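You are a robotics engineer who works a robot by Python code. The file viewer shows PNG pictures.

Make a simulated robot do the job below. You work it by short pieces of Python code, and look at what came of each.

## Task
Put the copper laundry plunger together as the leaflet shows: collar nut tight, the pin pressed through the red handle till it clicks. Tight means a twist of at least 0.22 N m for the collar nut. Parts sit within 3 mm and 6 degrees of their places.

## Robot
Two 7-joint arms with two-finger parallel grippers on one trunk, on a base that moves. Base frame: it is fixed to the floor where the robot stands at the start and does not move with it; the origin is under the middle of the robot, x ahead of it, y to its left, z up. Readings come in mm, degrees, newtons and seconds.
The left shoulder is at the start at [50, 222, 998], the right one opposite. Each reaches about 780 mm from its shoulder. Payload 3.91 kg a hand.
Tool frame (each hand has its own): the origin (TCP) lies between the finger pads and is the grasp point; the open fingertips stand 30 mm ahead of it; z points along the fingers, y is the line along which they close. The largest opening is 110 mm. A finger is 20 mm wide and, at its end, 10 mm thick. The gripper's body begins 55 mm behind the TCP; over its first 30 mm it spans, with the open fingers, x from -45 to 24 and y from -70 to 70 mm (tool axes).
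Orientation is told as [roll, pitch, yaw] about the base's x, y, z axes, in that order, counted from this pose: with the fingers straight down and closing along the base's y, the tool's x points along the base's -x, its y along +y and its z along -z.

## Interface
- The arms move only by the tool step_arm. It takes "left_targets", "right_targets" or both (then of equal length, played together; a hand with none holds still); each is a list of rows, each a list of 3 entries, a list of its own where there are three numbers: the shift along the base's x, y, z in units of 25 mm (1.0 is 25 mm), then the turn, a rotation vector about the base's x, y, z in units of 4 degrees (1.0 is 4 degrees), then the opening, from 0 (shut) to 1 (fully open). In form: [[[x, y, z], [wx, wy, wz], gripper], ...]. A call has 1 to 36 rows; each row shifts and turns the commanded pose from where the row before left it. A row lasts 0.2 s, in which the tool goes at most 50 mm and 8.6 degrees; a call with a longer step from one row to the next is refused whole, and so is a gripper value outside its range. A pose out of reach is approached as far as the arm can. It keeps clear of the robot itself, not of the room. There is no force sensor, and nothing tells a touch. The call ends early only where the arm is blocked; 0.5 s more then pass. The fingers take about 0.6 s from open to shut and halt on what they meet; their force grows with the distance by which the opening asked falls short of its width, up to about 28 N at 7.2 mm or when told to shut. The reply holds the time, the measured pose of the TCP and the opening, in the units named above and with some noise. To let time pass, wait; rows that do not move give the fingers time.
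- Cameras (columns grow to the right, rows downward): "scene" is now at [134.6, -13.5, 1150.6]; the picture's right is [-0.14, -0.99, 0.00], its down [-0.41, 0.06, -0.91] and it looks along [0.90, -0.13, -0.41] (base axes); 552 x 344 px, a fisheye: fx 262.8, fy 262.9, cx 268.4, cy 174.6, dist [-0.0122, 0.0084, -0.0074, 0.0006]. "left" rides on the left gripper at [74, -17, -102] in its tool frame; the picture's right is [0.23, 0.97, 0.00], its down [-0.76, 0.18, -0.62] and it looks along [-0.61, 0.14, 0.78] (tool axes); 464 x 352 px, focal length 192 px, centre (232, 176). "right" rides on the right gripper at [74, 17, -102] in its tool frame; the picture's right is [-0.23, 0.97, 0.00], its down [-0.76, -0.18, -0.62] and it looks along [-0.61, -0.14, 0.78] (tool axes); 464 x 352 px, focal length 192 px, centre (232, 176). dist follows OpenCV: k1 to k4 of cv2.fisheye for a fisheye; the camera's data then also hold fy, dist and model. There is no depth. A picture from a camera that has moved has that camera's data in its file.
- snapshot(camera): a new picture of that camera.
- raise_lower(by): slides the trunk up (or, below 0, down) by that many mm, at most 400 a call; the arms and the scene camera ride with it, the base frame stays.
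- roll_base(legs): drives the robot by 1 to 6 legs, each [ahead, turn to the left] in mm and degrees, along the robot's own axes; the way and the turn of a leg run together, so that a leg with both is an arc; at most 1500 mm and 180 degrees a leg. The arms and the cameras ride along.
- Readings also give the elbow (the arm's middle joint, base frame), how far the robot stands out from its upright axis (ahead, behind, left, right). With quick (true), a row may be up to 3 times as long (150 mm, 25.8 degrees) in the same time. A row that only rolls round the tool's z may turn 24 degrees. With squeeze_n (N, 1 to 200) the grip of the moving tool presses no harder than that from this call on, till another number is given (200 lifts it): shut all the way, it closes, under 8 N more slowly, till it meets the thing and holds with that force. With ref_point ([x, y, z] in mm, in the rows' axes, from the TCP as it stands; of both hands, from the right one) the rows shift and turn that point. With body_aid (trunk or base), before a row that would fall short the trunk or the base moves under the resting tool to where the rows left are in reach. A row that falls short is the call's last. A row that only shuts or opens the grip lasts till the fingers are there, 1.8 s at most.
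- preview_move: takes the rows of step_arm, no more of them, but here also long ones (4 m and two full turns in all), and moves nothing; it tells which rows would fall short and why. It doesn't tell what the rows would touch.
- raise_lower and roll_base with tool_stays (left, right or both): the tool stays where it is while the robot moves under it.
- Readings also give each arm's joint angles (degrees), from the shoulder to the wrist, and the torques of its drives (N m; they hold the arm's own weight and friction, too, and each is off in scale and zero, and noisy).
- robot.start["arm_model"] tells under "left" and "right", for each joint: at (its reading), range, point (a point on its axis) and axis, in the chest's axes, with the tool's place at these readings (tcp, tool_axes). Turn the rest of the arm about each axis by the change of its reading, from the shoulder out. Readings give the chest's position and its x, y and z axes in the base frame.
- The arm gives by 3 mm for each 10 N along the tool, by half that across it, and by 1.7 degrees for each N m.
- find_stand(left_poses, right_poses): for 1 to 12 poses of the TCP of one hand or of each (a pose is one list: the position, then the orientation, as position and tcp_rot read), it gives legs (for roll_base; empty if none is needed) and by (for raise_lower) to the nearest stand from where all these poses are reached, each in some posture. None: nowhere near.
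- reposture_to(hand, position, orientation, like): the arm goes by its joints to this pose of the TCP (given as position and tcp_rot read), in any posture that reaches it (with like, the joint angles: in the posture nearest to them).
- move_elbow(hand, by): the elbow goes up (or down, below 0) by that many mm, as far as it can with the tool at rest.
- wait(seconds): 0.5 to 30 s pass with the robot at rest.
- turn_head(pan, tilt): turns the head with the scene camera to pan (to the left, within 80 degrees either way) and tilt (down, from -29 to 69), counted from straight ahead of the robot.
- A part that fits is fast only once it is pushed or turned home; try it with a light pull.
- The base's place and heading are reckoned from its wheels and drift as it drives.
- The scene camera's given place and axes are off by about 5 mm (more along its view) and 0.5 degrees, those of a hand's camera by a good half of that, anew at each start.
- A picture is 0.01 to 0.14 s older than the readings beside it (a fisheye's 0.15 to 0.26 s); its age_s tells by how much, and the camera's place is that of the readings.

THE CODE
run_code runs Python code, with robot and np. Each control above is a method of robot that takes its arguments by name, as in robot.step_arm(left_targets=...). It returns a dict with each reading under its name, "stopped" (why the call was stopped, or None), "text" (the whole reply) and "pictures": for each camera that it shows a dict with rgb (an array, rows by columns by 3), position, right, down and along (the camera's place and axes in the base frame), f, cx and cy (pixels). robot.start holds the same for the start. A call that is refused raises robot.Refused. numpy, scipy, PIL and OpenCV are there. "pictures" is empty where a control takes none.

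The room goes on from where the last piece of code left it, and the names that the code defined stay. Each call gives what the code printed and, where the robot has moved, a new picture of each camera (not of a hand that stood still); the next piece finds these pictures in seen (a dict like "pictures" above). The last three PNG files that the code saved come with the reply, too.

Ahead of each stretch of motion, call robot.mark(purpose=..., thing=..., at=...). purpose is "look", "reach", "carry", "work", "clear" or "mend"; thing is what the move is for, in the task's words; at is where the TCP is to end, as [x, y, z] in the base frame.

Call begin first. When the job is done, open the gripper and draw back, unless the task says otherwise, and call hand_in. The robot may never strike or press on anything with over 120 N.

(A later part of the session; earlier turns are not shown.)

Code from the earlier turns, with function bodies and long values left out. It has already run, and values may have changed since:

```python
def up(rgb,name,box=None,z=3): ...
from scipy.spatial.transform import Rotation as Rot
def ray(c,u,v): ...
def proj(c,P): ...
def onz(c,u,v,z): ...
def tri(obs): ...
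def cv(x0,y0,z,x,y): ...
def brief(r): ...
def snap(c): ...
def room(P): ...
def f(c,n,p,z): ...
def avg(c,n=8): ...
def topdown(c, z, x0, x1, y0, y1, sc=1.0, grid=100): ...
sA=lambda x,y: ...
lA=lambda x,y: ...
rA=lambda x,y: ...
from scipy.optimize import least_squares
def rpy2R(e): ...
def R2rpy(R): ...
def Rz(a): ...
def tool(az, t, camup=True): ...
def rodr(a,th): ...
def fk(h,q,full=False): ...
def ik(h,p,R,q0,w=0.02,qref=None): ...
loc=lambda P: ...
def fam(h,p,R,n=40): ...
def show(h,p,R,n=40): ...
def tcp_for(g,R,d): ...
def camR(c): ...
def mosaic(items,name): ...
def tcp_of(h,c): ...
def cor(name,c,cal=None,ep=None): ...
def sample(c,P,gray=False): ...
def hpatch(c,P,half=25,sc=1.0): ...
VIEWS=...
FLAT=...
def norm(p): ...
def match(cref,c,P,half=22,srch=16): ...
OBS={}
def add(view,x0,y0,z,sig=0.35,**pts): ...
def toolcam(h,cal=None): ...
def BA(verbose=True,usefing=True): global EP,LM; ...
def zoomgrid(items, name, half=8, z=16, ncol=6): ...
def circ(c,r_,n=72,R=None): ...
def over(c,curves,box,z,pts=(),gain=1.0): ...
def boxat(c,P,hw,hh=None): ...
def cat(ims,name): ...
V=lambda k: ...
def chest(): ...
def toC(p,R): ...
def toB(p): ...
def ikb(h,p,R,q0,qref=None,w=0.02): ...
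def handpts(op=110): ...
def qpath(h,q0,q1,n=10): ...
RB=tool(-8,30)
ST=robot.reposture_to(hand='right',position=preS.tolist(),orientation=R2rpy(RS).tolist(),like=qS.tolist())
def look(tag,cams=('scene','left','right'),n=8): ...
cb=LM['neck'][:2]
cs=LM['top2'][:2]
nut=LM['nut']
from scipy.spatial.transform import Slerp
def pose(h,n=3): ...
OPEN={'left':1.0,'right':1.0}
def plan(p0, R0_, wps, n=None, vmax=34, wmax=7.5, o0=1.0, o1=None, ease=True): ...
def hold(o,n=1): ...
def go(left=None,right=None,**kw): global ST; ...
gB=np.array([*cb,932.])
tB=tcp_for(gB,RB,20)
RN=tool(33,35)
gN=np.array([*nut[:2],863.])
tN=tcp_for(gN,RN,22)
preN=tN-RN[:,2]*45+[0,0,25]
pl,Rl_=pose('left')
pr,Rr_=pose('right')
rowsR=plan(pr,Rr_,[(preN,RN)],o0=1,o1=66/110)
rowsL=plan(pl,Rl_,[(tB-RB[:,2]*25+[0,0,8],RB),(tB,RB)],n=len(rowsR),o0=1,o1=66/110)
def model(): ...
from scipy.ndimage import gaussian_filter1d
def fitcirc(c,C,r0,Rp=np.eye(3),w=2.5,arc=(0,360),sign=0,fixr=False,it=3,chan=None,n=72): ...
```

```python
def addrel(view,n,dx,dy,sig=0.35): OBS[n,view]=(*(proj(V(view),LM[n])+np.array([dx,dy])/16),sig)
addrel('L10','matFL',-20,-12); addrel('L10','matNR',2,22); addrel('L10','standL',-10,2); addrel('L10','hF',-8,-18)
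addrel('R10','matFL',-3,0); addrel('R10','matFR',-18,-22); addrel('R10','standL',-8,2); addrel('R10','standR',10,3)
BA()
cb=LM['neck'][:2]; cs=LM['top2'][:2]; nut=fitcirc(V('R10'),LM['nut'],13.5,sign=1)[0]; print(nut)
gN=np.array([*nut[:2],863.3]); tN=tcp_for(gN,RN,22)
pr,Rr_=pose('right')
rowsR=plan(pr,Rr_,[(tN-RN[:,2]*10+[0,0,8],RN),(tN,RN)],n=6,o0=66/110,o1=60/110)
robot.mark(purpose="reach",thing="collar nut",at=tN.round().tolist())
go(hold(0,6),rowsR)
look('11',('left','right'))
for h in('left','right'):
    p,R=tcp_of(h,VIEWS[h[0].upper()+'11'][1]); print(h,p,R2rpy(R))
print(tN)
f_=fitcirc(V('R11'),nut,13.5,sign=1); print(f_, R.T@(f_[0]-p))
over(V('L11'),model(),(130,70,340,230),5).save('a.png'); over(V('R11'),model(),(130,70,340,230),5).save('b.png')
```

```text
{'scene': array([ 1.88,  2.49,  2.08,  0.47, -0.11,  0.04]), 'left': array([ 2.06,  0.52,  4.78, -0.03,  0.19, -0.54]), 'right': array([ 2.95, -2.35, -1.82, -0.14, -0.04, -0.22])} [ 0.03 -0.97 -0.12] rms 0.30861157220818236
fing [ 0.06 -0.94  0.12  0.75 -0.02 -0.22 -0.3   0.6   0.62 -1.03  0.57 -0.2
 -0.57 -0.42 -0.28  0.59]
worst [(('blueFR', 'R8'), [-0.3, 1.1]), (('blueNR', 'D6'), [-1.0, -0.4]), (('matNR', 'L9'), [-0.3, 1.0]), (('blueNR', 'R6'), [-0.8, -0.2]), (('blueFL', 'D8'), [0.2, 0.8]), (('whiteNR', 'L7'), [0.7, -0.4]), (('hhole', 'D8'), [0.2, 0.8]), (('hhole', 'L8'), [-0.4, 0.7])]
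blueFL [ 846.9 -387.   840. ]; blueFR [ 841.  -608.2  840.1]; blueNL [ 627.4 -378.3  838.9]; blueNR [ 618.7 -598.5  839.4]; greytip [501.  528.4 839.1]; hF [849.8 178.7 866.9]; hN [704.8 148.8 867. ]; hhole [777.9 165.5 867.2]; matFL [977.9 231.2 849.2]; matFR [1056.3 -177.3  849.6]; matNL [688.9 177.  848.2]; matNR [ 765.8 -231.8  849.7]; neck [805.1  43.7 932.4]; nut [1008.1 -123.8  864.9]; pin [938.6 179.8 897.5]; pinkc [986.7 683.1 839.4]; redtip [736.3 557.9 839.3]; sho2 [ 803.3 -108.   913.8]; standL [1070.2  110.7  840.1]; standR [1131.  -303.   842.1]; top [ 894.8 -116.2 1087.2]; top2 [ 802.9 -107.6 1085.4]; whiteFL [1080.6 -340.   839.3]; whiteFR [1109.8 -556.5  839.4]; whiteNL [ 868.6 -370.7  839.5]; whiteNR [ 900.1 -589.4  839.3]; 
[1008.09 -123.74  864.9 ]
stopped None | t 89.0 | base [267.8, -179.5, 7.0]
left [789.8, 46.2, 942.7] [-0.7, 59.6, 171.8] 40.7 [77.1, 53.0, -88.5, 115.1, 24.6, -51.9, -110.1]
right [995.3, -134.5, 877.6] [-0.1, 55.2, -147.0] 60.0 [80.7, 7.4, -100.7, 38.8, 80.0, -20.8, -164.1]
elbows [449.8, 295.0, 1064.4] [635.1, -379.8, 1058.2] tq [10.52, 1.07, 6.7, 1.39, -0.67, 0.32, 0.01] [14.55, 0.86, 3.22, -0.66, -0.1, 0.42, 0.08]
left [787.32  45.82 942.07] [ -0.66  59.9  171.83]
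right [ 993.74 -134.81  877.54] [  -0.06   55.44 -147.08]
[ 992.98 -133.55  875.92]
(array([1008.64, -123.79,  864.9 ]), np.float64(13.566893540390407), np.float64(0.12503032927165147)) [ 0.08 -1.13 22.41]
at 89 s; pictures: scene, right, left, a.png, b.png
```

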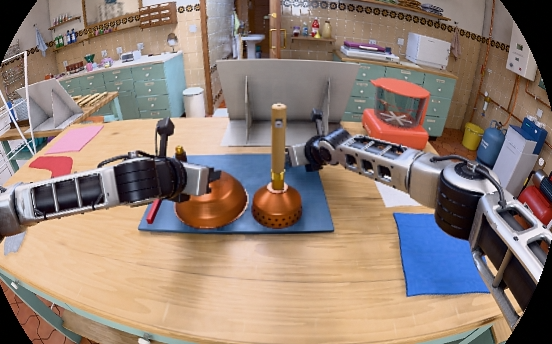

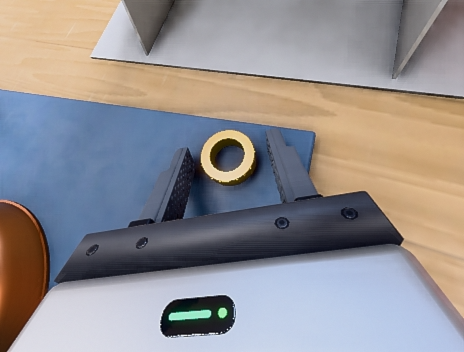

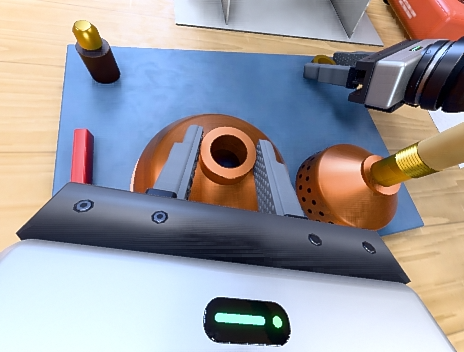

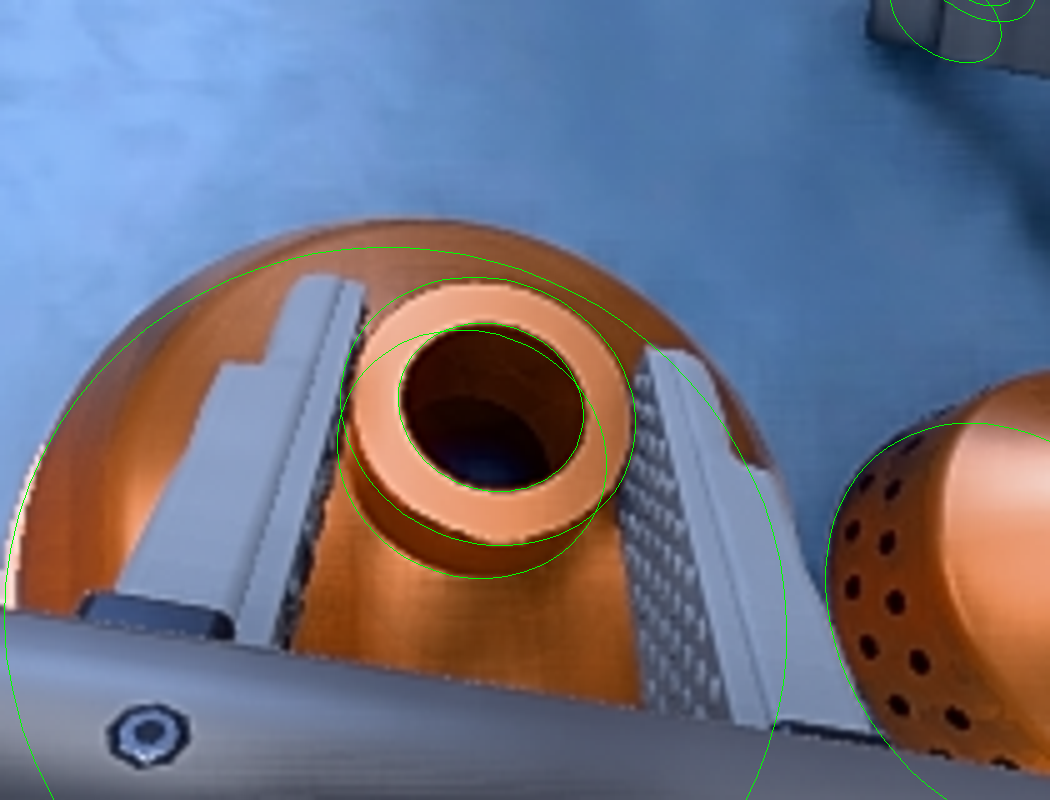

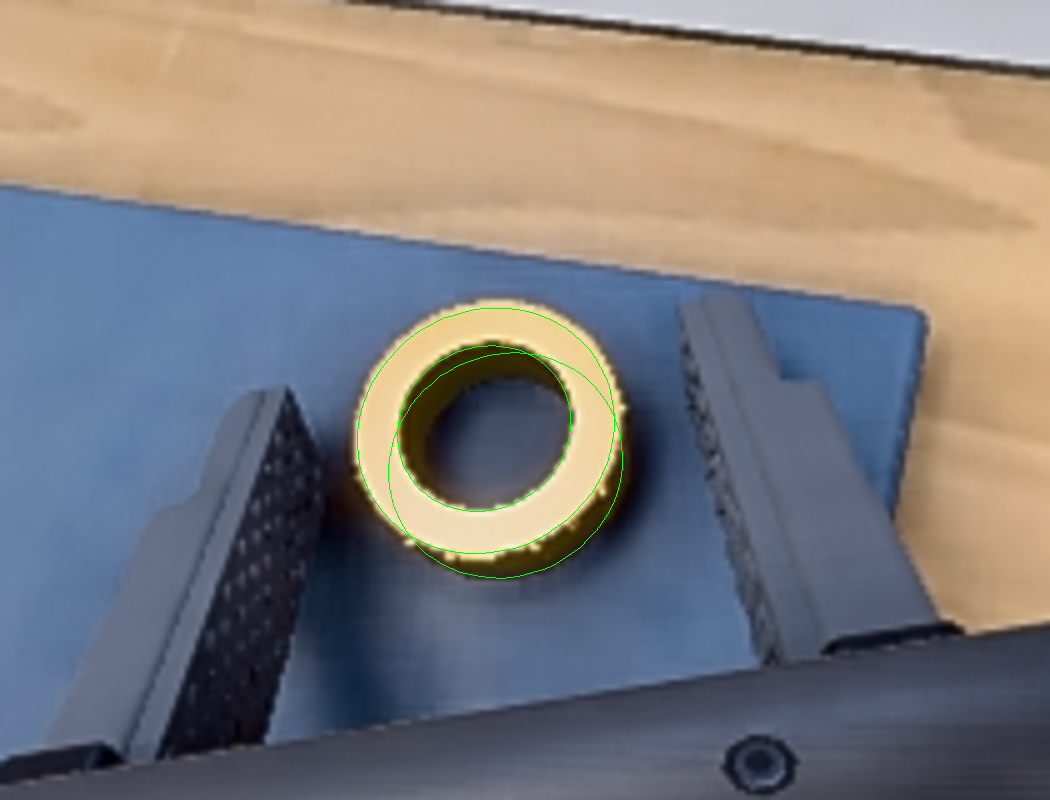

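```python
pl,Rl_=pose('left')
fB=fitcirc(V('L11'),[*cb,932.4],13.5,sign=1); inB=Rl_.T@(fB[0]-pl); upB=Rl_.T@[0,0,1]; print('neck in tool',inB,upB,fB)
robot.mark(purpose="reach",thing="collar nut",at=tN.round().tolist())
go(None,hold(0,1))
look('12',('right',)); pr,Rr_=tcp_of('right',VIEWS['R12'][1])
fN=fitcirc(V('R12'),nut,13.5,sign=1); inN=Rr_.T@(fN[0]-pr); upN=Rr_.T@[0,0,1]; print('nut in tool',inN,upN,fN)
hovB=np.array([804,10,1186.])-Rl_@inB
RN2=Rz(17)@Rr_
waitN=np.array([850,-265,1040.])-RN2@inN
rowsL=plan(pl,Rl_,[(pl+[0,0,120],Rl_),(hovB,Rl_)],o0=0,vmax=28)
rowsR=plan(pr,Rr_,[(pr+[-8,-5,40],Rr_),(waitN,RN2)],n=len(rowsL),o0=0)
robot.mark(purpose="carry",thing="copper bell",at=(np.array([*cs,937])-Rl_@inB).round().tolist())
go(rowsL,rowsR)
look('13')
pl,Rl_=tcp_of('left',VIEWS['L13'][1]); print(pl,R2rpy(Rl_),hovB)
def bellm(C,R=np.eye(3)): return [circ(C+R@[0,0,-80.5],85,R=R),circ(C,20.5,R=R),circ(C,13.5,R=R),circ(C+R@[0,0,-15],20.5,R=R)]
def conem(): return [circ([*cs,849],54),circ([*cs,914],20),circ([*cs,1085.4],11.5),circ([*cs,1085.4],3),circ([*cs,938],13.3),circ([*cs,954],13.3)]
C=pl+Rl_@inB
over(V('L13'),bellm(C)+conem(),(130,70,400,230),5).save('a.png'); over(V('D13'),bellm(C)+conem(),(100,10,380,240),5).save('b.png')
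```

```text
neck in tool [ 0.55  0.25 20.23] [ 0.87 -0.01 -0.5 ] (array([804.92,  43.28, 932.4 ]), np.float64(13.482985172972736), np.float64(0.07948256427180433))
stopped None | t 90.0 | base [267.8, -179.5, 7.0]
left [790.4, 46.3, 942.8] [-0.7, 59.6, 171.8] 40.7 [77.1, 53.0, -88.5, 115.0, 24.7, -51.8, -110.3]
right [995.5, -134.3, 877.5] [-0.1, 55.7, -147.0] 41.6 [80.5, 7.5, -100.6, 38.8, 79.8, -20.3, -164.0]
elbows [449.8, 295.0, 1064.4] [634.2, -377.3, 1054.5] tq [10.81, 0.89, 6.99, 1.36, -0.73, 0.3, 0.02] [14.42, 0.21, 3.03, -0.98, 0.05, 0.29, 0.06]
nut in tool [-0.01 -0.36 22.  ] [ 0.83 -0.   -0.56] (array([1008.54, -122.84,  864.9 ]), np.float64(13.534683055840521), np.float64(0.10385593143708977))
PREVIEW right hand would fall short: row 12 (row 12: joint 7 at its end (1 is at the shoulder); short by 11.0 mm and 1.0 degrees; another posture of the arm reaches the last pose; with body_aid the robot looks for a place from which the rows are in reach)
Traceback (most recent call last):
  File "code37", line 14, in <module>
    go(rowsL,rowsR)
    ~~^^^^^^^^^^^^^
  File "code34", line 27, in go
    if 'every row is in reach' not in pv['text']: print('PREVIEW',pv['text']); raise RuntimeError('not in reach')
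                                                                               ^^^^^^^^^^^^^^^^^^^^^^^^^^^^^^^^^^
RuntimeError: not in reach
at 90 s; pictures: scene, right
```

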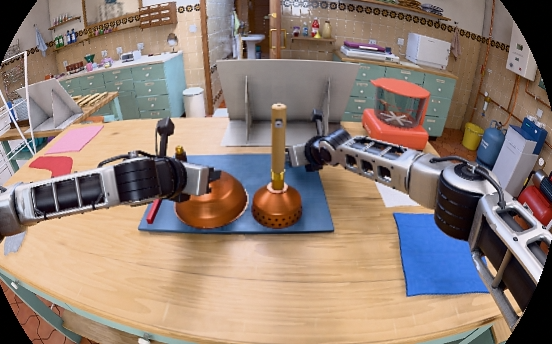

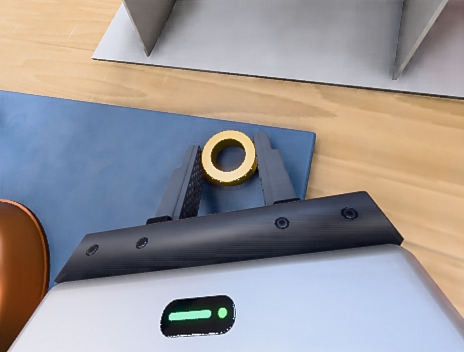

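```python
pl,Rl_=pose('left'); pr,Rr_=pose('right')
RN2=Rr_.copy()
waitN=np.array([865,-245,1040.])-RN2@inN
rowsL=plan(pl,Rl_,[(pl+[0,0,120],Rl_),(hovB,Rl_)],o0=0,vmax=28)
rowsR=plan(pr,Rr_,[(pr+[-12,-8,40],Rr_),(waitN,RN2)],n=len(rowsL),o0=0)
robot.mark(purpose="carry",thing="copper bell",at=(np.array([*cs,937])-Rl_@inB).round().tolist())
go(rowsL,rowsR)
look('13')
pl,Rl_=tcp_of('left',VIEWS['L13'][1]); print(pl,R2rpy(Rl_),hovB)
def bellm(C,R=np.eye(3)): return [circ(C+R@[0,0,-80.5],85,R=R),circ(C,20.5,R=R),circ(C,13.5,R=R),circ(C+R@[0,0,-15],20.5,R=R)]
def conem(): return [circ([*cs,849],54),circ([*cs,914],20),circ([*cs,1085.4],11.5),circ([*cs,1085.4],3),circ([*cs,938],13.3),circ([*cs,954],13.3)]
C=pl+Rl_@inB
over(V('L13'),bellm(C)+conem(),(130,70,400,230),5).save('a.png'); over(V('D13'),bellm(C)+conem(),(100,10,380,240),5).save('b.png')
```

```text
stopped None | t 93.1 | base [267.8, -179.5, 7.0]
left [786.9, 11.0, 1196.6] [-0.9, 59.9, 171.5] 40.7 [108.1, 42.9, -76.4, 106.2, 63.7, -72.7, -127.6]
right [851.2, -258.4, 1050.6] [-0.2, 55.5, -147.1] 41.5 [107.0, 50.3, -102.4, 105.6, 65.1, -41.6, -135.1]
elbows [479.9, 259.2, 1184.7] [563.2, -586.3, 1166.4] tq [12.33, -1.24, 7.67, -1.7, -0.85, 0.66, -0.02] [12.01, -1.18, 7.23, -2.28, -0.41, 0.76, 0.07]
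[ 784.99   10.54 1195.74] [ -0.91  60.02 171.63] [ 786.4    12.54 1195.67]
at 93 s; pictures: scene, right, left, a.png, b.png
```

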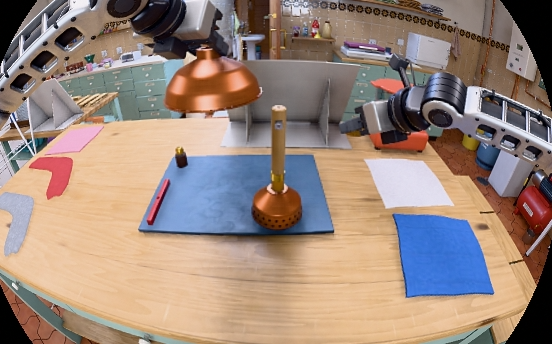

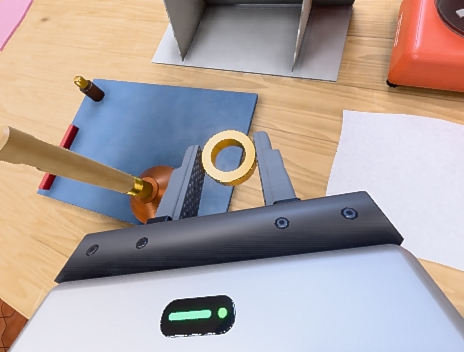

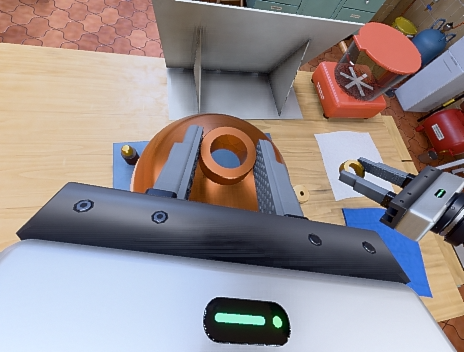

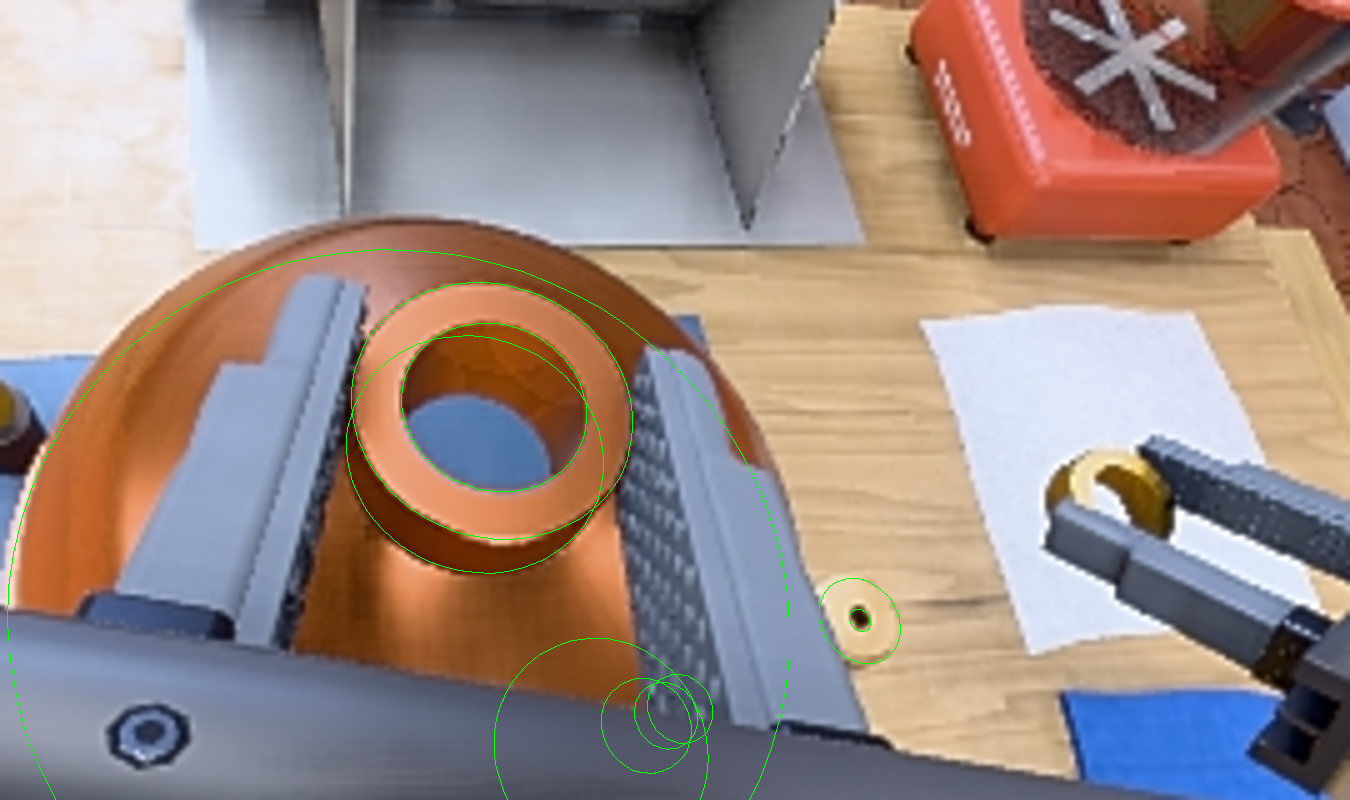

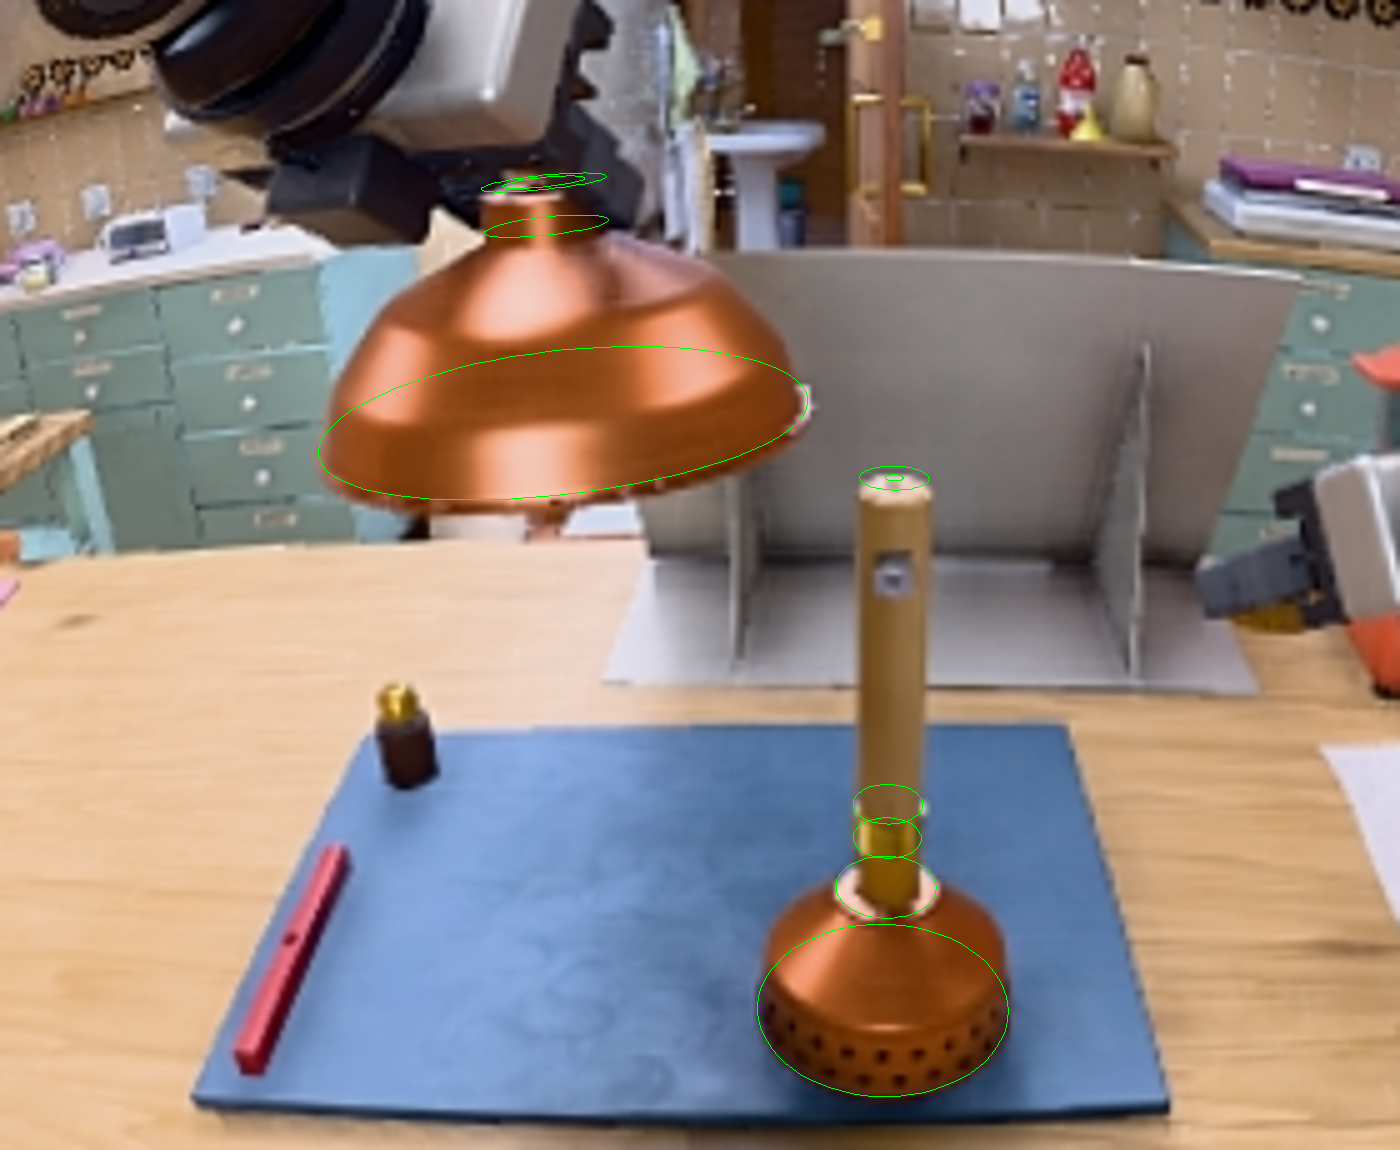

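```python
def blob(c,P,rad=3.5,thr=None):
    # centre of a dark hole on a horizontal plane near P
    return fitcirc(c,P,rad,w=2.0,sign=1)
ft=blob(V('L13'),[*cs,1085.4],3); print(ft)
fB=fitcirc(V('L13'),pl+Rl_@inB,13.5,chan=[0,1,0],sign=1,arc=(-70,70),fixr=True); print(Rl_.T@(fB[0]-pl))
tgt=(ft[0][:2]+cs)/2
u=Rl_@upB; fixR=Rot.from_rotvec(np.cross(u,[0,0,1])).as_matrix(); RB2=fixR@Rl_; print('tilt',np.degrees(np.arccos(u[2])))
p1=np.array([*tgt,1184])-RB2@inB; p2=np.array([*tgt,1120])-RB2@inB
rows=plan(pl,Rl_,[(p1+[0,12,0],RB2),(p1-[0,0,12],RB2),(p2,RB2)],o0=0,vmax=26)
go(rows)
look('14',('left','scene'))
pl,Rl_=tcp_of('left',VIEWS['L14'][1]); C=pl+Rl_@inB; print(C,tgt,Rl_@upB)
over(V('L14'),bellm(C)+conem()+[circ(C-[0,0,22],13.5)],(190,115,270,195),12).save('a.png'); over(V('D14'),bellm(C)+conem(),(180,10,380,240),4).save('b.png')
```

```text
(array([ 803.8, -107.7, 1085.4]), np.float64(2.758186332483498), np.float64(0.19672014036121074))
[ 0.64  0.24 20.38]
tilt 0.16802725882586164
stopped None | t 95.5 | base [267.8, -179.5, 7.0]
left [786.8, -102.9, 1130.9] [-1.0, 60.0, 171.5] 40.7 [104.7, 26.0, -83.3, 107.3, 50.4, -76.3, -108.8]
right [851.3, -258.1, 1050.5] [-0.3, 55.5, -147.2] 41.5 [107.2, 50.2, -102.4, 105.5, 65.5, -41.6, -135.3]
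elbows [534.9, 190.7, 1179.6] [564.1, -586.9, 1164.7] tq [12.34, 0.39, 7.3, -1.15, -1.21, 0.3, 0.06] [12.6, -1.18, 6.77, -1.98, -0.5, 0.74, 0.04]
[ 803.17 -103.75 1120.24] [ 803.36 -107.65] [-0. -0.  1.]
at 95 s; pictures: scene, left, a.png, b.png
```

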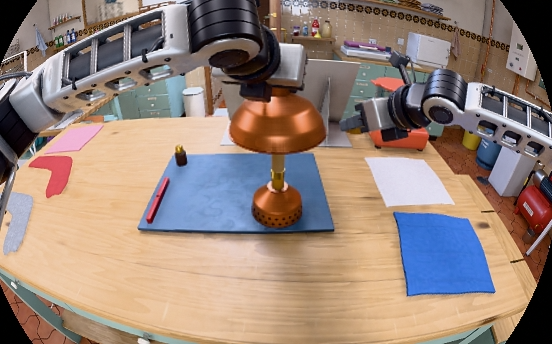

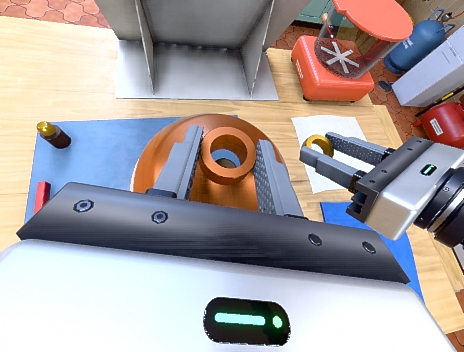

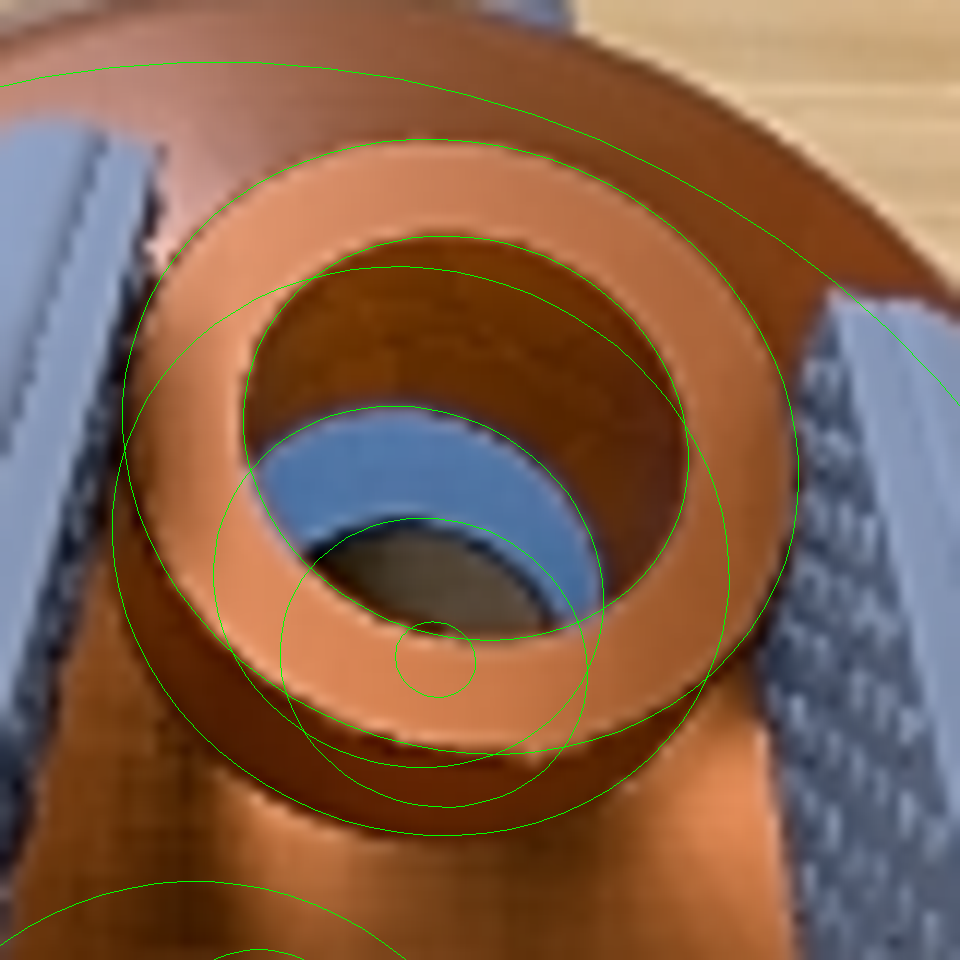

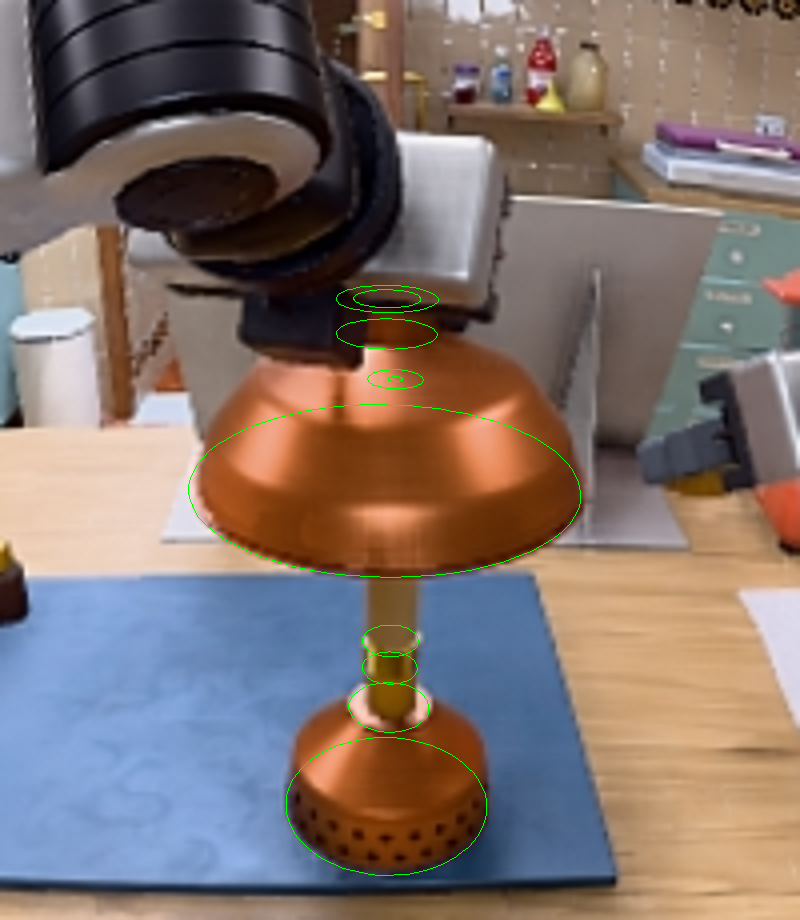

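```python
def shift(d,o,n=2,w=(0,0,0)): return [[(np.array(d,float)/25/n).tolist(),(np.array(w,float)/4/n).tolist(),float(o)] for _ in range(n)]
go(shift([*(tgt-C[:2]),1110-C[2]],0,2))
look('15',('left',))
pl,Rl_=tcp_of('left',VIEWS['L15'][1]); C=pl+Rl_@inB; print(C,tgt,Rl_@upB)
over(V('L15'),bellm(C)+conem()+[circ(C-[0,0,22],13.5)],(190,115,270,195),10).save('a.png')
```

```text
stopped None | t 96.2 | base [267.8, -179.5, 7.0]
left [787.4, -107.6, 1121.6] [-1.0, 60.0, 171.6] 40.7 [103.6, 25.4, -84.2, 107.6, 48.7, -76.2, -107.5]
right [851.2, -258.1, 1050.4] [-0.3, 55.5, -147.2] 41.5 [107.2, 50.2, -102.4, 105.5, 65.5, -41.6, -135.3]
elbows [539.5, 188.8, 1175.3] [564.1, -586.9, 1164.7] tq [12.46, -0.04, 7.12, -1.42, -1.1, 0.28, 0.02] [12.62, -0.79, 7.29, -1.94, -0.47, 0.77, 0.03]
[ 804.93 -109.93 1109.83] [ 803.36 -107.65] [-0. -0.  1.]
at 96 s; pictures: scene, left, a.png
```

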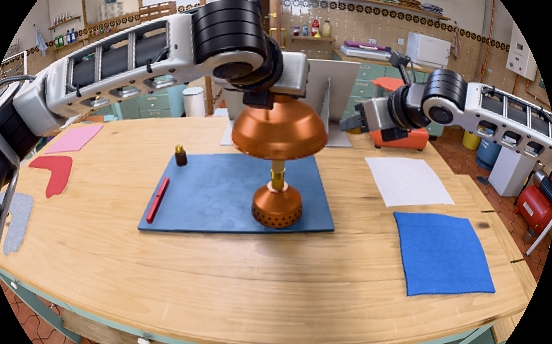

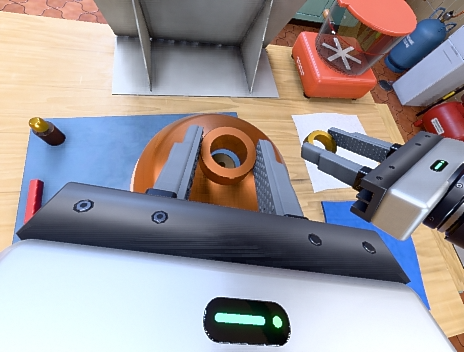

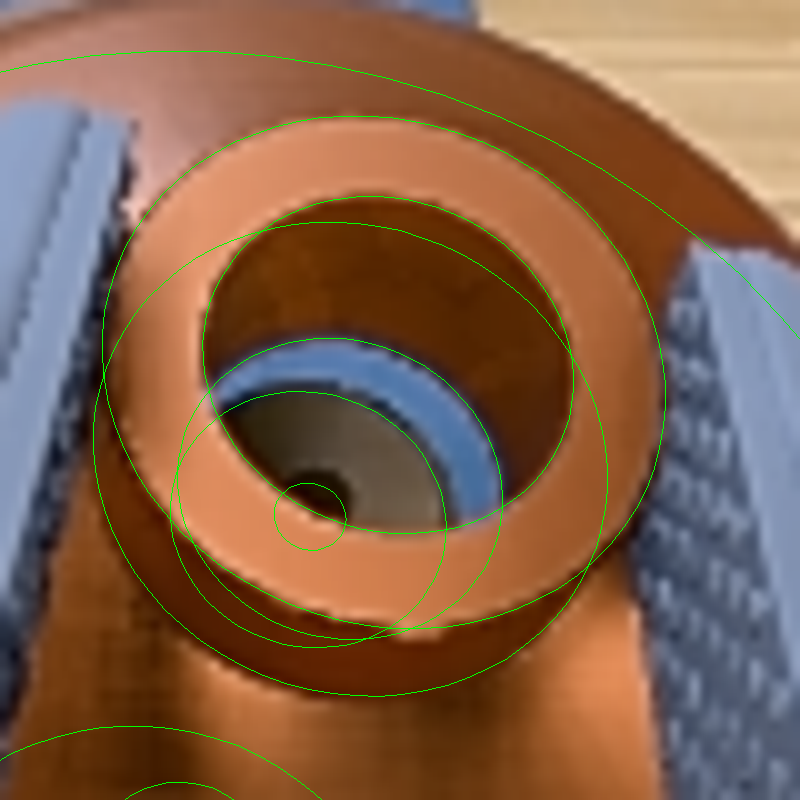

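```python
for i in range(4):
    c=snap('left'); print(tcp_of('left',c)[0], c['age_s'])
look('15',('left',))
pl,Rl_=tcp_of('left',VIEWS['L15'][1]); C=pl+Rl_@inB; print(C,tgt,Rl_@upB)
c=V('L15')
f1=fitcirc(c,[*cs,1083.5],12.3,arc=(-70,50),chan=[-.5,0,1],sign=1,fixr=True); print('shaft edge',f1)
f2=fitcirc(c,[*(cs+[1,0]),1085.4],2.8,arc=(-80,70),w=1.5,sign=1,fixr=True); print('hole',f2)
f3=fitcirc(c,C-[0,0,22],13.5,arc=(-70,50),chan=[0,0,1],sign=-1,fixr=True); print('bore bottom',f3)
over(c,bellm(C)+[circ(f1[0],12.3),circ(f2[0],2.8),circ(f3[0],13.5)],(190,115,270,195),10).save('a.png')
```

```text
[ 787.29 -107.41 1119.43] 0.032
[ 787.29 -107.41 1119.43] 0.032
[ 787.29 -107.41 1119.43] 0.032
[ 787.29 -107.41 1119.43] 0.032
[ 804.93 -109.93 1109.83] [ 803.36 -107.65] [-0. -0.  1.]
shaft edge (array([ 804.11, -108.24, 1083.5 ]), 12.3, np.float64(0.13125466993532536))
hole (array([ 804.56, -108.33, 1085.4 ]), 2.8, np.float64(0.0899008387934884))
bore bottom (array([ 804.65, -109.75, 1087.83]), 13.5, np.float64(0.12469401095517862))
at 96 s; pictures: a.png
```

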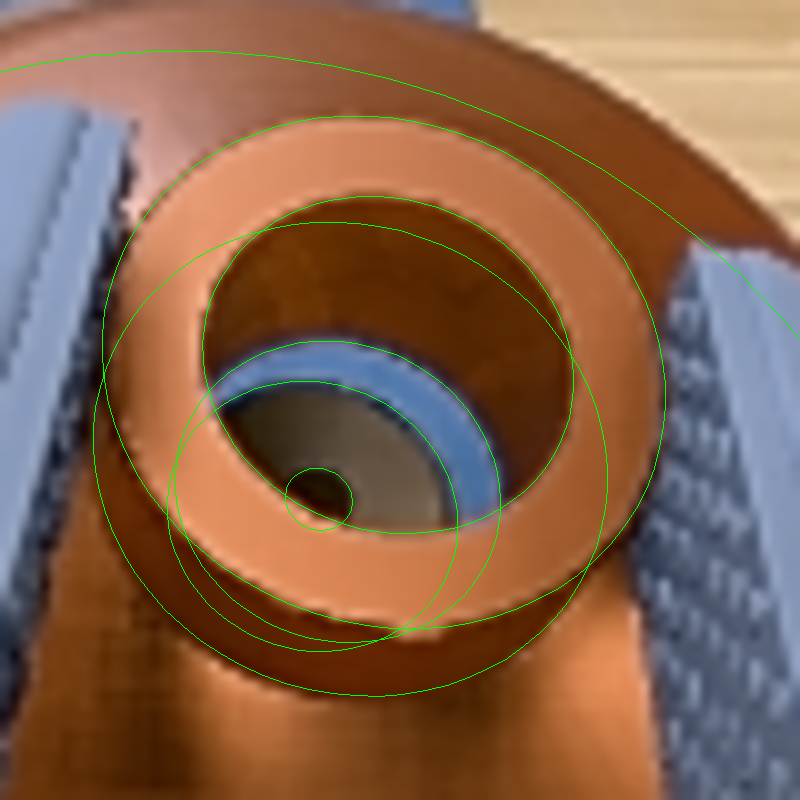

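```python
go(shift([-0.6,1.4,-1],0,1)+shift([0,0,-27],0,4))
look('16',('left','scene'),4)
pl,Rl_=tcp_of('left',VIEWS['L16'][1]); C=pl+Rl_@inB; print(C,Rl_@upB)
cat([over(V('L16'),bellm(C)+conem(),(190,115,270,195),9),over(V('D16'),bellm(C)+conem(),(200,60,360,240),4)],'a.png')
```

```text
stopped None | t 97.5 | base [267.8, -179.5, 7.0]
left [787.4, -105.3, 1092.8] [-1.0, 60.0, 171.5] 40.7 [100.7, 26.1, -86.2, 109.8, 44.6, -75.3, -105.0]
right [851.3, -258.1, 1050.4] [-0.3, 55.5, -147.2] 41.5 [107.2, 50.2, -102.4, 105.5, 65.5, -41.6, -135.3]
elbows [541.5, 192.5, 1157.9] [564.1, -586.9, 1164.7] tq [12.48, 0.61, 7.3, -1.01, -1.18, 0.34, 0.07] [12.84, -0.73, 7.29, -1.78, -0.48, 0.73, 0.03]
[ 804.22 -109.14 1081.7 ] [-0. -0.  1.]
at 98 s; pictures: scene, left, a.png
```

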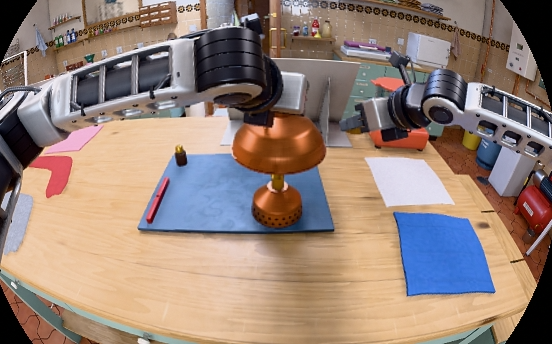

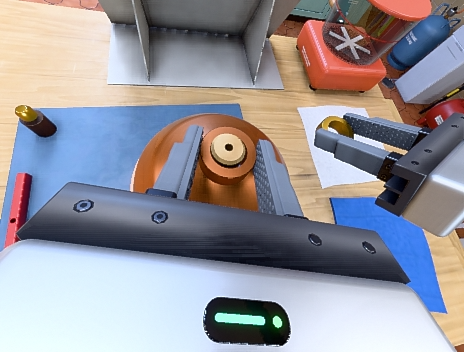

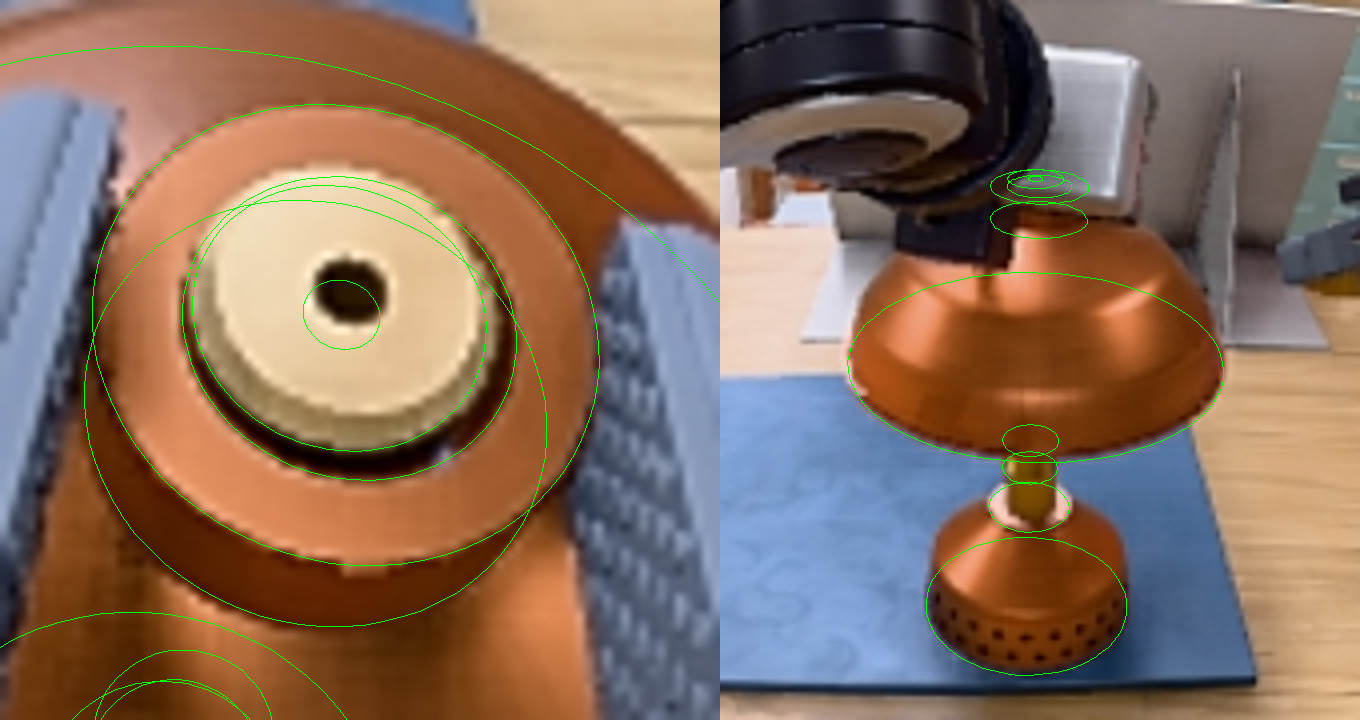

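```python
go(shift([0,0,-12],0,1)+shift([-0.4,0.4,-84],0,4)+shift([0,0,-40],0,4)+shift([0,0,-10],0,2))
look('17',('left','scene','right'),6)
pl,Rl_=tcp_of('left',VIEWS['L17'][1]); C=pl+Rl_@inB; print(C,Rl_@upB)
cat([over(V('L17'),bellm(C)+conem(),(160,0,300,200),5),over(V('D17'),bellm(C)+conem(),(200,80,360,250),5)],'a.png')
over(V('R17'),bellm(C)+conem(),(0,100,230,260),6).save('b.png')
```

```text
stopped None | t 100.1 | base [267.9, -179.5, 7.0]
left [787.3, -103.0, 947.8] [-0.7, 60.0, 171.8] 40.7 [84.8, 26.5, -96.7, 110.8, 22.0, -69.7, -94.3]
right [851.1, -258.2, 1050.7] [-0.3, 55.5, -147.2] 41.5 [107.2, 50.2, -102.4, 105.5, 65.5, -41.6, -135.3]
elbows [543.0, 190.8, 1078.8] [564.1, -586.9, 1164.7] tq [9.75, -0.73, 4.99, 0.97, -0.32, 0.01, 0.04] [12.21, -0.94, 7.14, -2.01, -0.55, 0.81, 0.03]
[ 803.61 -106.14  937.56] [-0.  0.  1.]
at 100 s; pictures: scene, left, a.png, b.png
```

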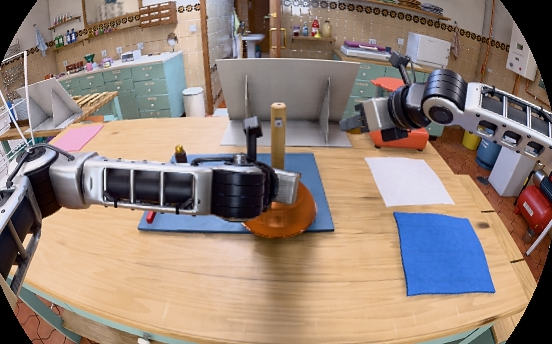

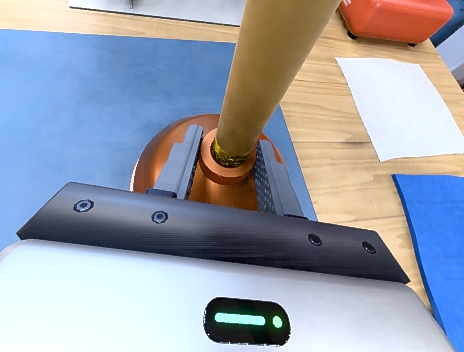

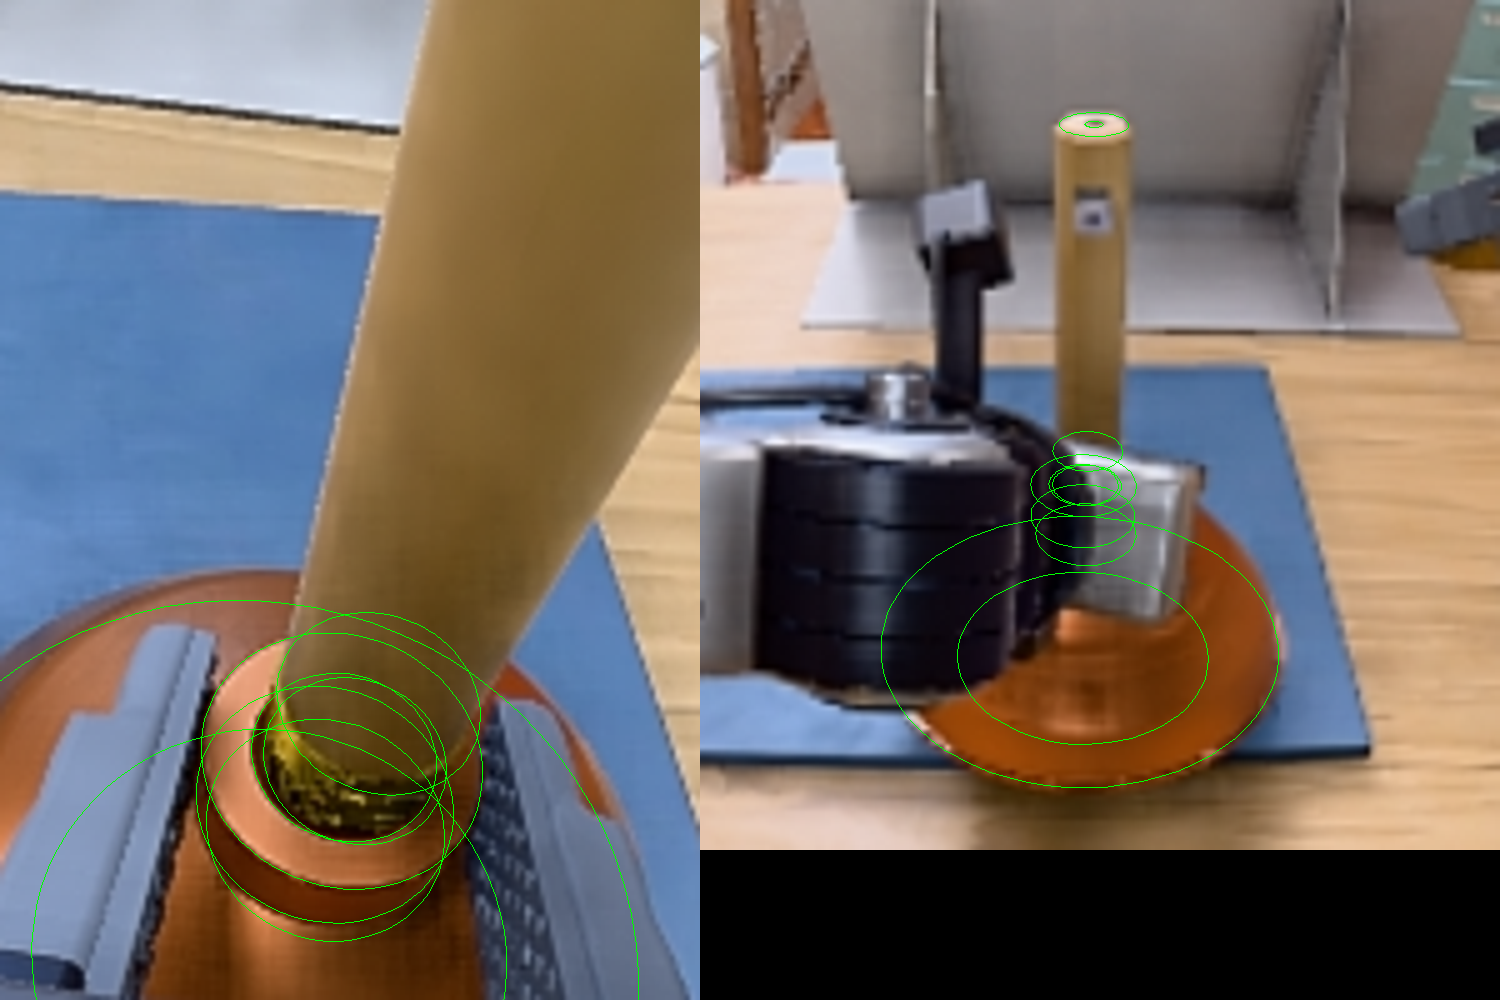

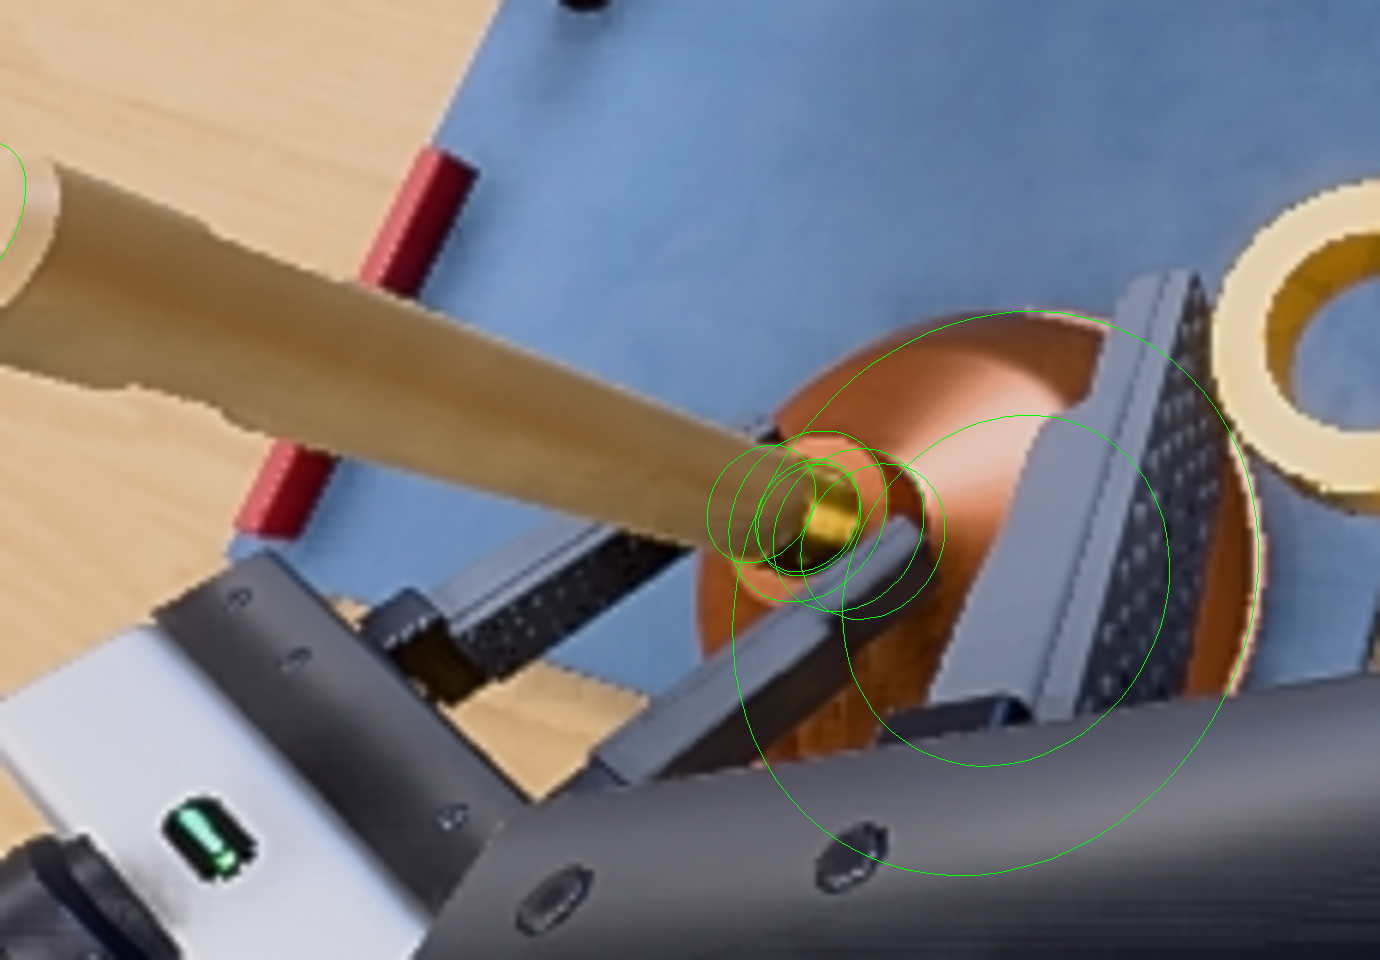

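```python
cs=np.array([803.6,-107.5]); ZT=1087.
for dz in(0,50):
    for az in(-30,):
        RT=tool(az,90); p,R=toC([*cs,1092],RT); q,e=ik('left',p-[0,0,dz],R,[100,-3,-85,45,88,-100,-160]); print(dz,az,q.round(),e.round(1))
        for q3 in(-70,-100,-120):
            q,e=ik('left',p-[0,0,dz],R,[100,-3,q3,45,88,-100,-160],w=0.02,qref=None); 
    for az in(33,45,55):
        Rn=Rz(az-33)@Rr_
        for z in(1112,950):
            p,R=toC(np.array([*cs,z])-Rn@inN,Rn); q,e=ik('right',p-[0,0,dz],R,ST['right_joint angles']); print('   R',az,z,q.round(),e.round(1))
show('left',*toC([*cs,1092],tool(-30,90)),n=60)
```

```text
0 -30 [ 105.   -4.  -77.   39.   90. -109. -172.] 1.9
   R 33 1112 [ 116.   28.  -97.  105.   65.  -57. -116.] 0.0
   R 33 950 [  91.   29.  -99.  109.   35.  -56. -105.] 0.0
   R 45 1112 [ 114.   33.  -96.  103.   75.  -47. -135.] 0.0
   R 45 950 [  92.   34.  -99.  108.   42.  -42. -120.] 0.0
   R 55 1112 [ 110.   35.  -92.   99.   87.  -44. -155.] 0.0
   R 55 950 [  95.   36. -103.  104.   57.  -29. -138.] 0.0
50 -30 [ 101.   -0.  -82.   46.   92. -103. -169.] 0.0
   R 33 1112 [ 109.   29.  -98.  108.   56.  -57. -111.] 0.0
   R 33 950 [  83.   29.  -99.  107.   26.  -55. -103.] 0.0
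   R 45 1112 [ 109.   33.  -98.  106.   65.  -44. -129.] 0.0
   R 45 950 [  83.   33.  -98.  106.   33.  -40. -118.] 0.0
   R 55 1112 [ 107.   36.  -97.  103.   80.  -38. -150.] 0.0
   R 55 950 [  87.   35. -102.  102.   47.  -28. -135.] 0.0
   [ 100.   -7.  -60.   37. -108.  115.    6.] mar 0 elbow [338. 170.  59.]
   [109.  -4. -88.  37. -79. 105.   6.] mar 10 elbow [330. 181.  95.]
   [ 118.   -6. -115.   37.  -52.   96.    2.] mar 17 elbow [314. 174. 130.]
at 100 s; pictures: none, as the robot has not moved
```

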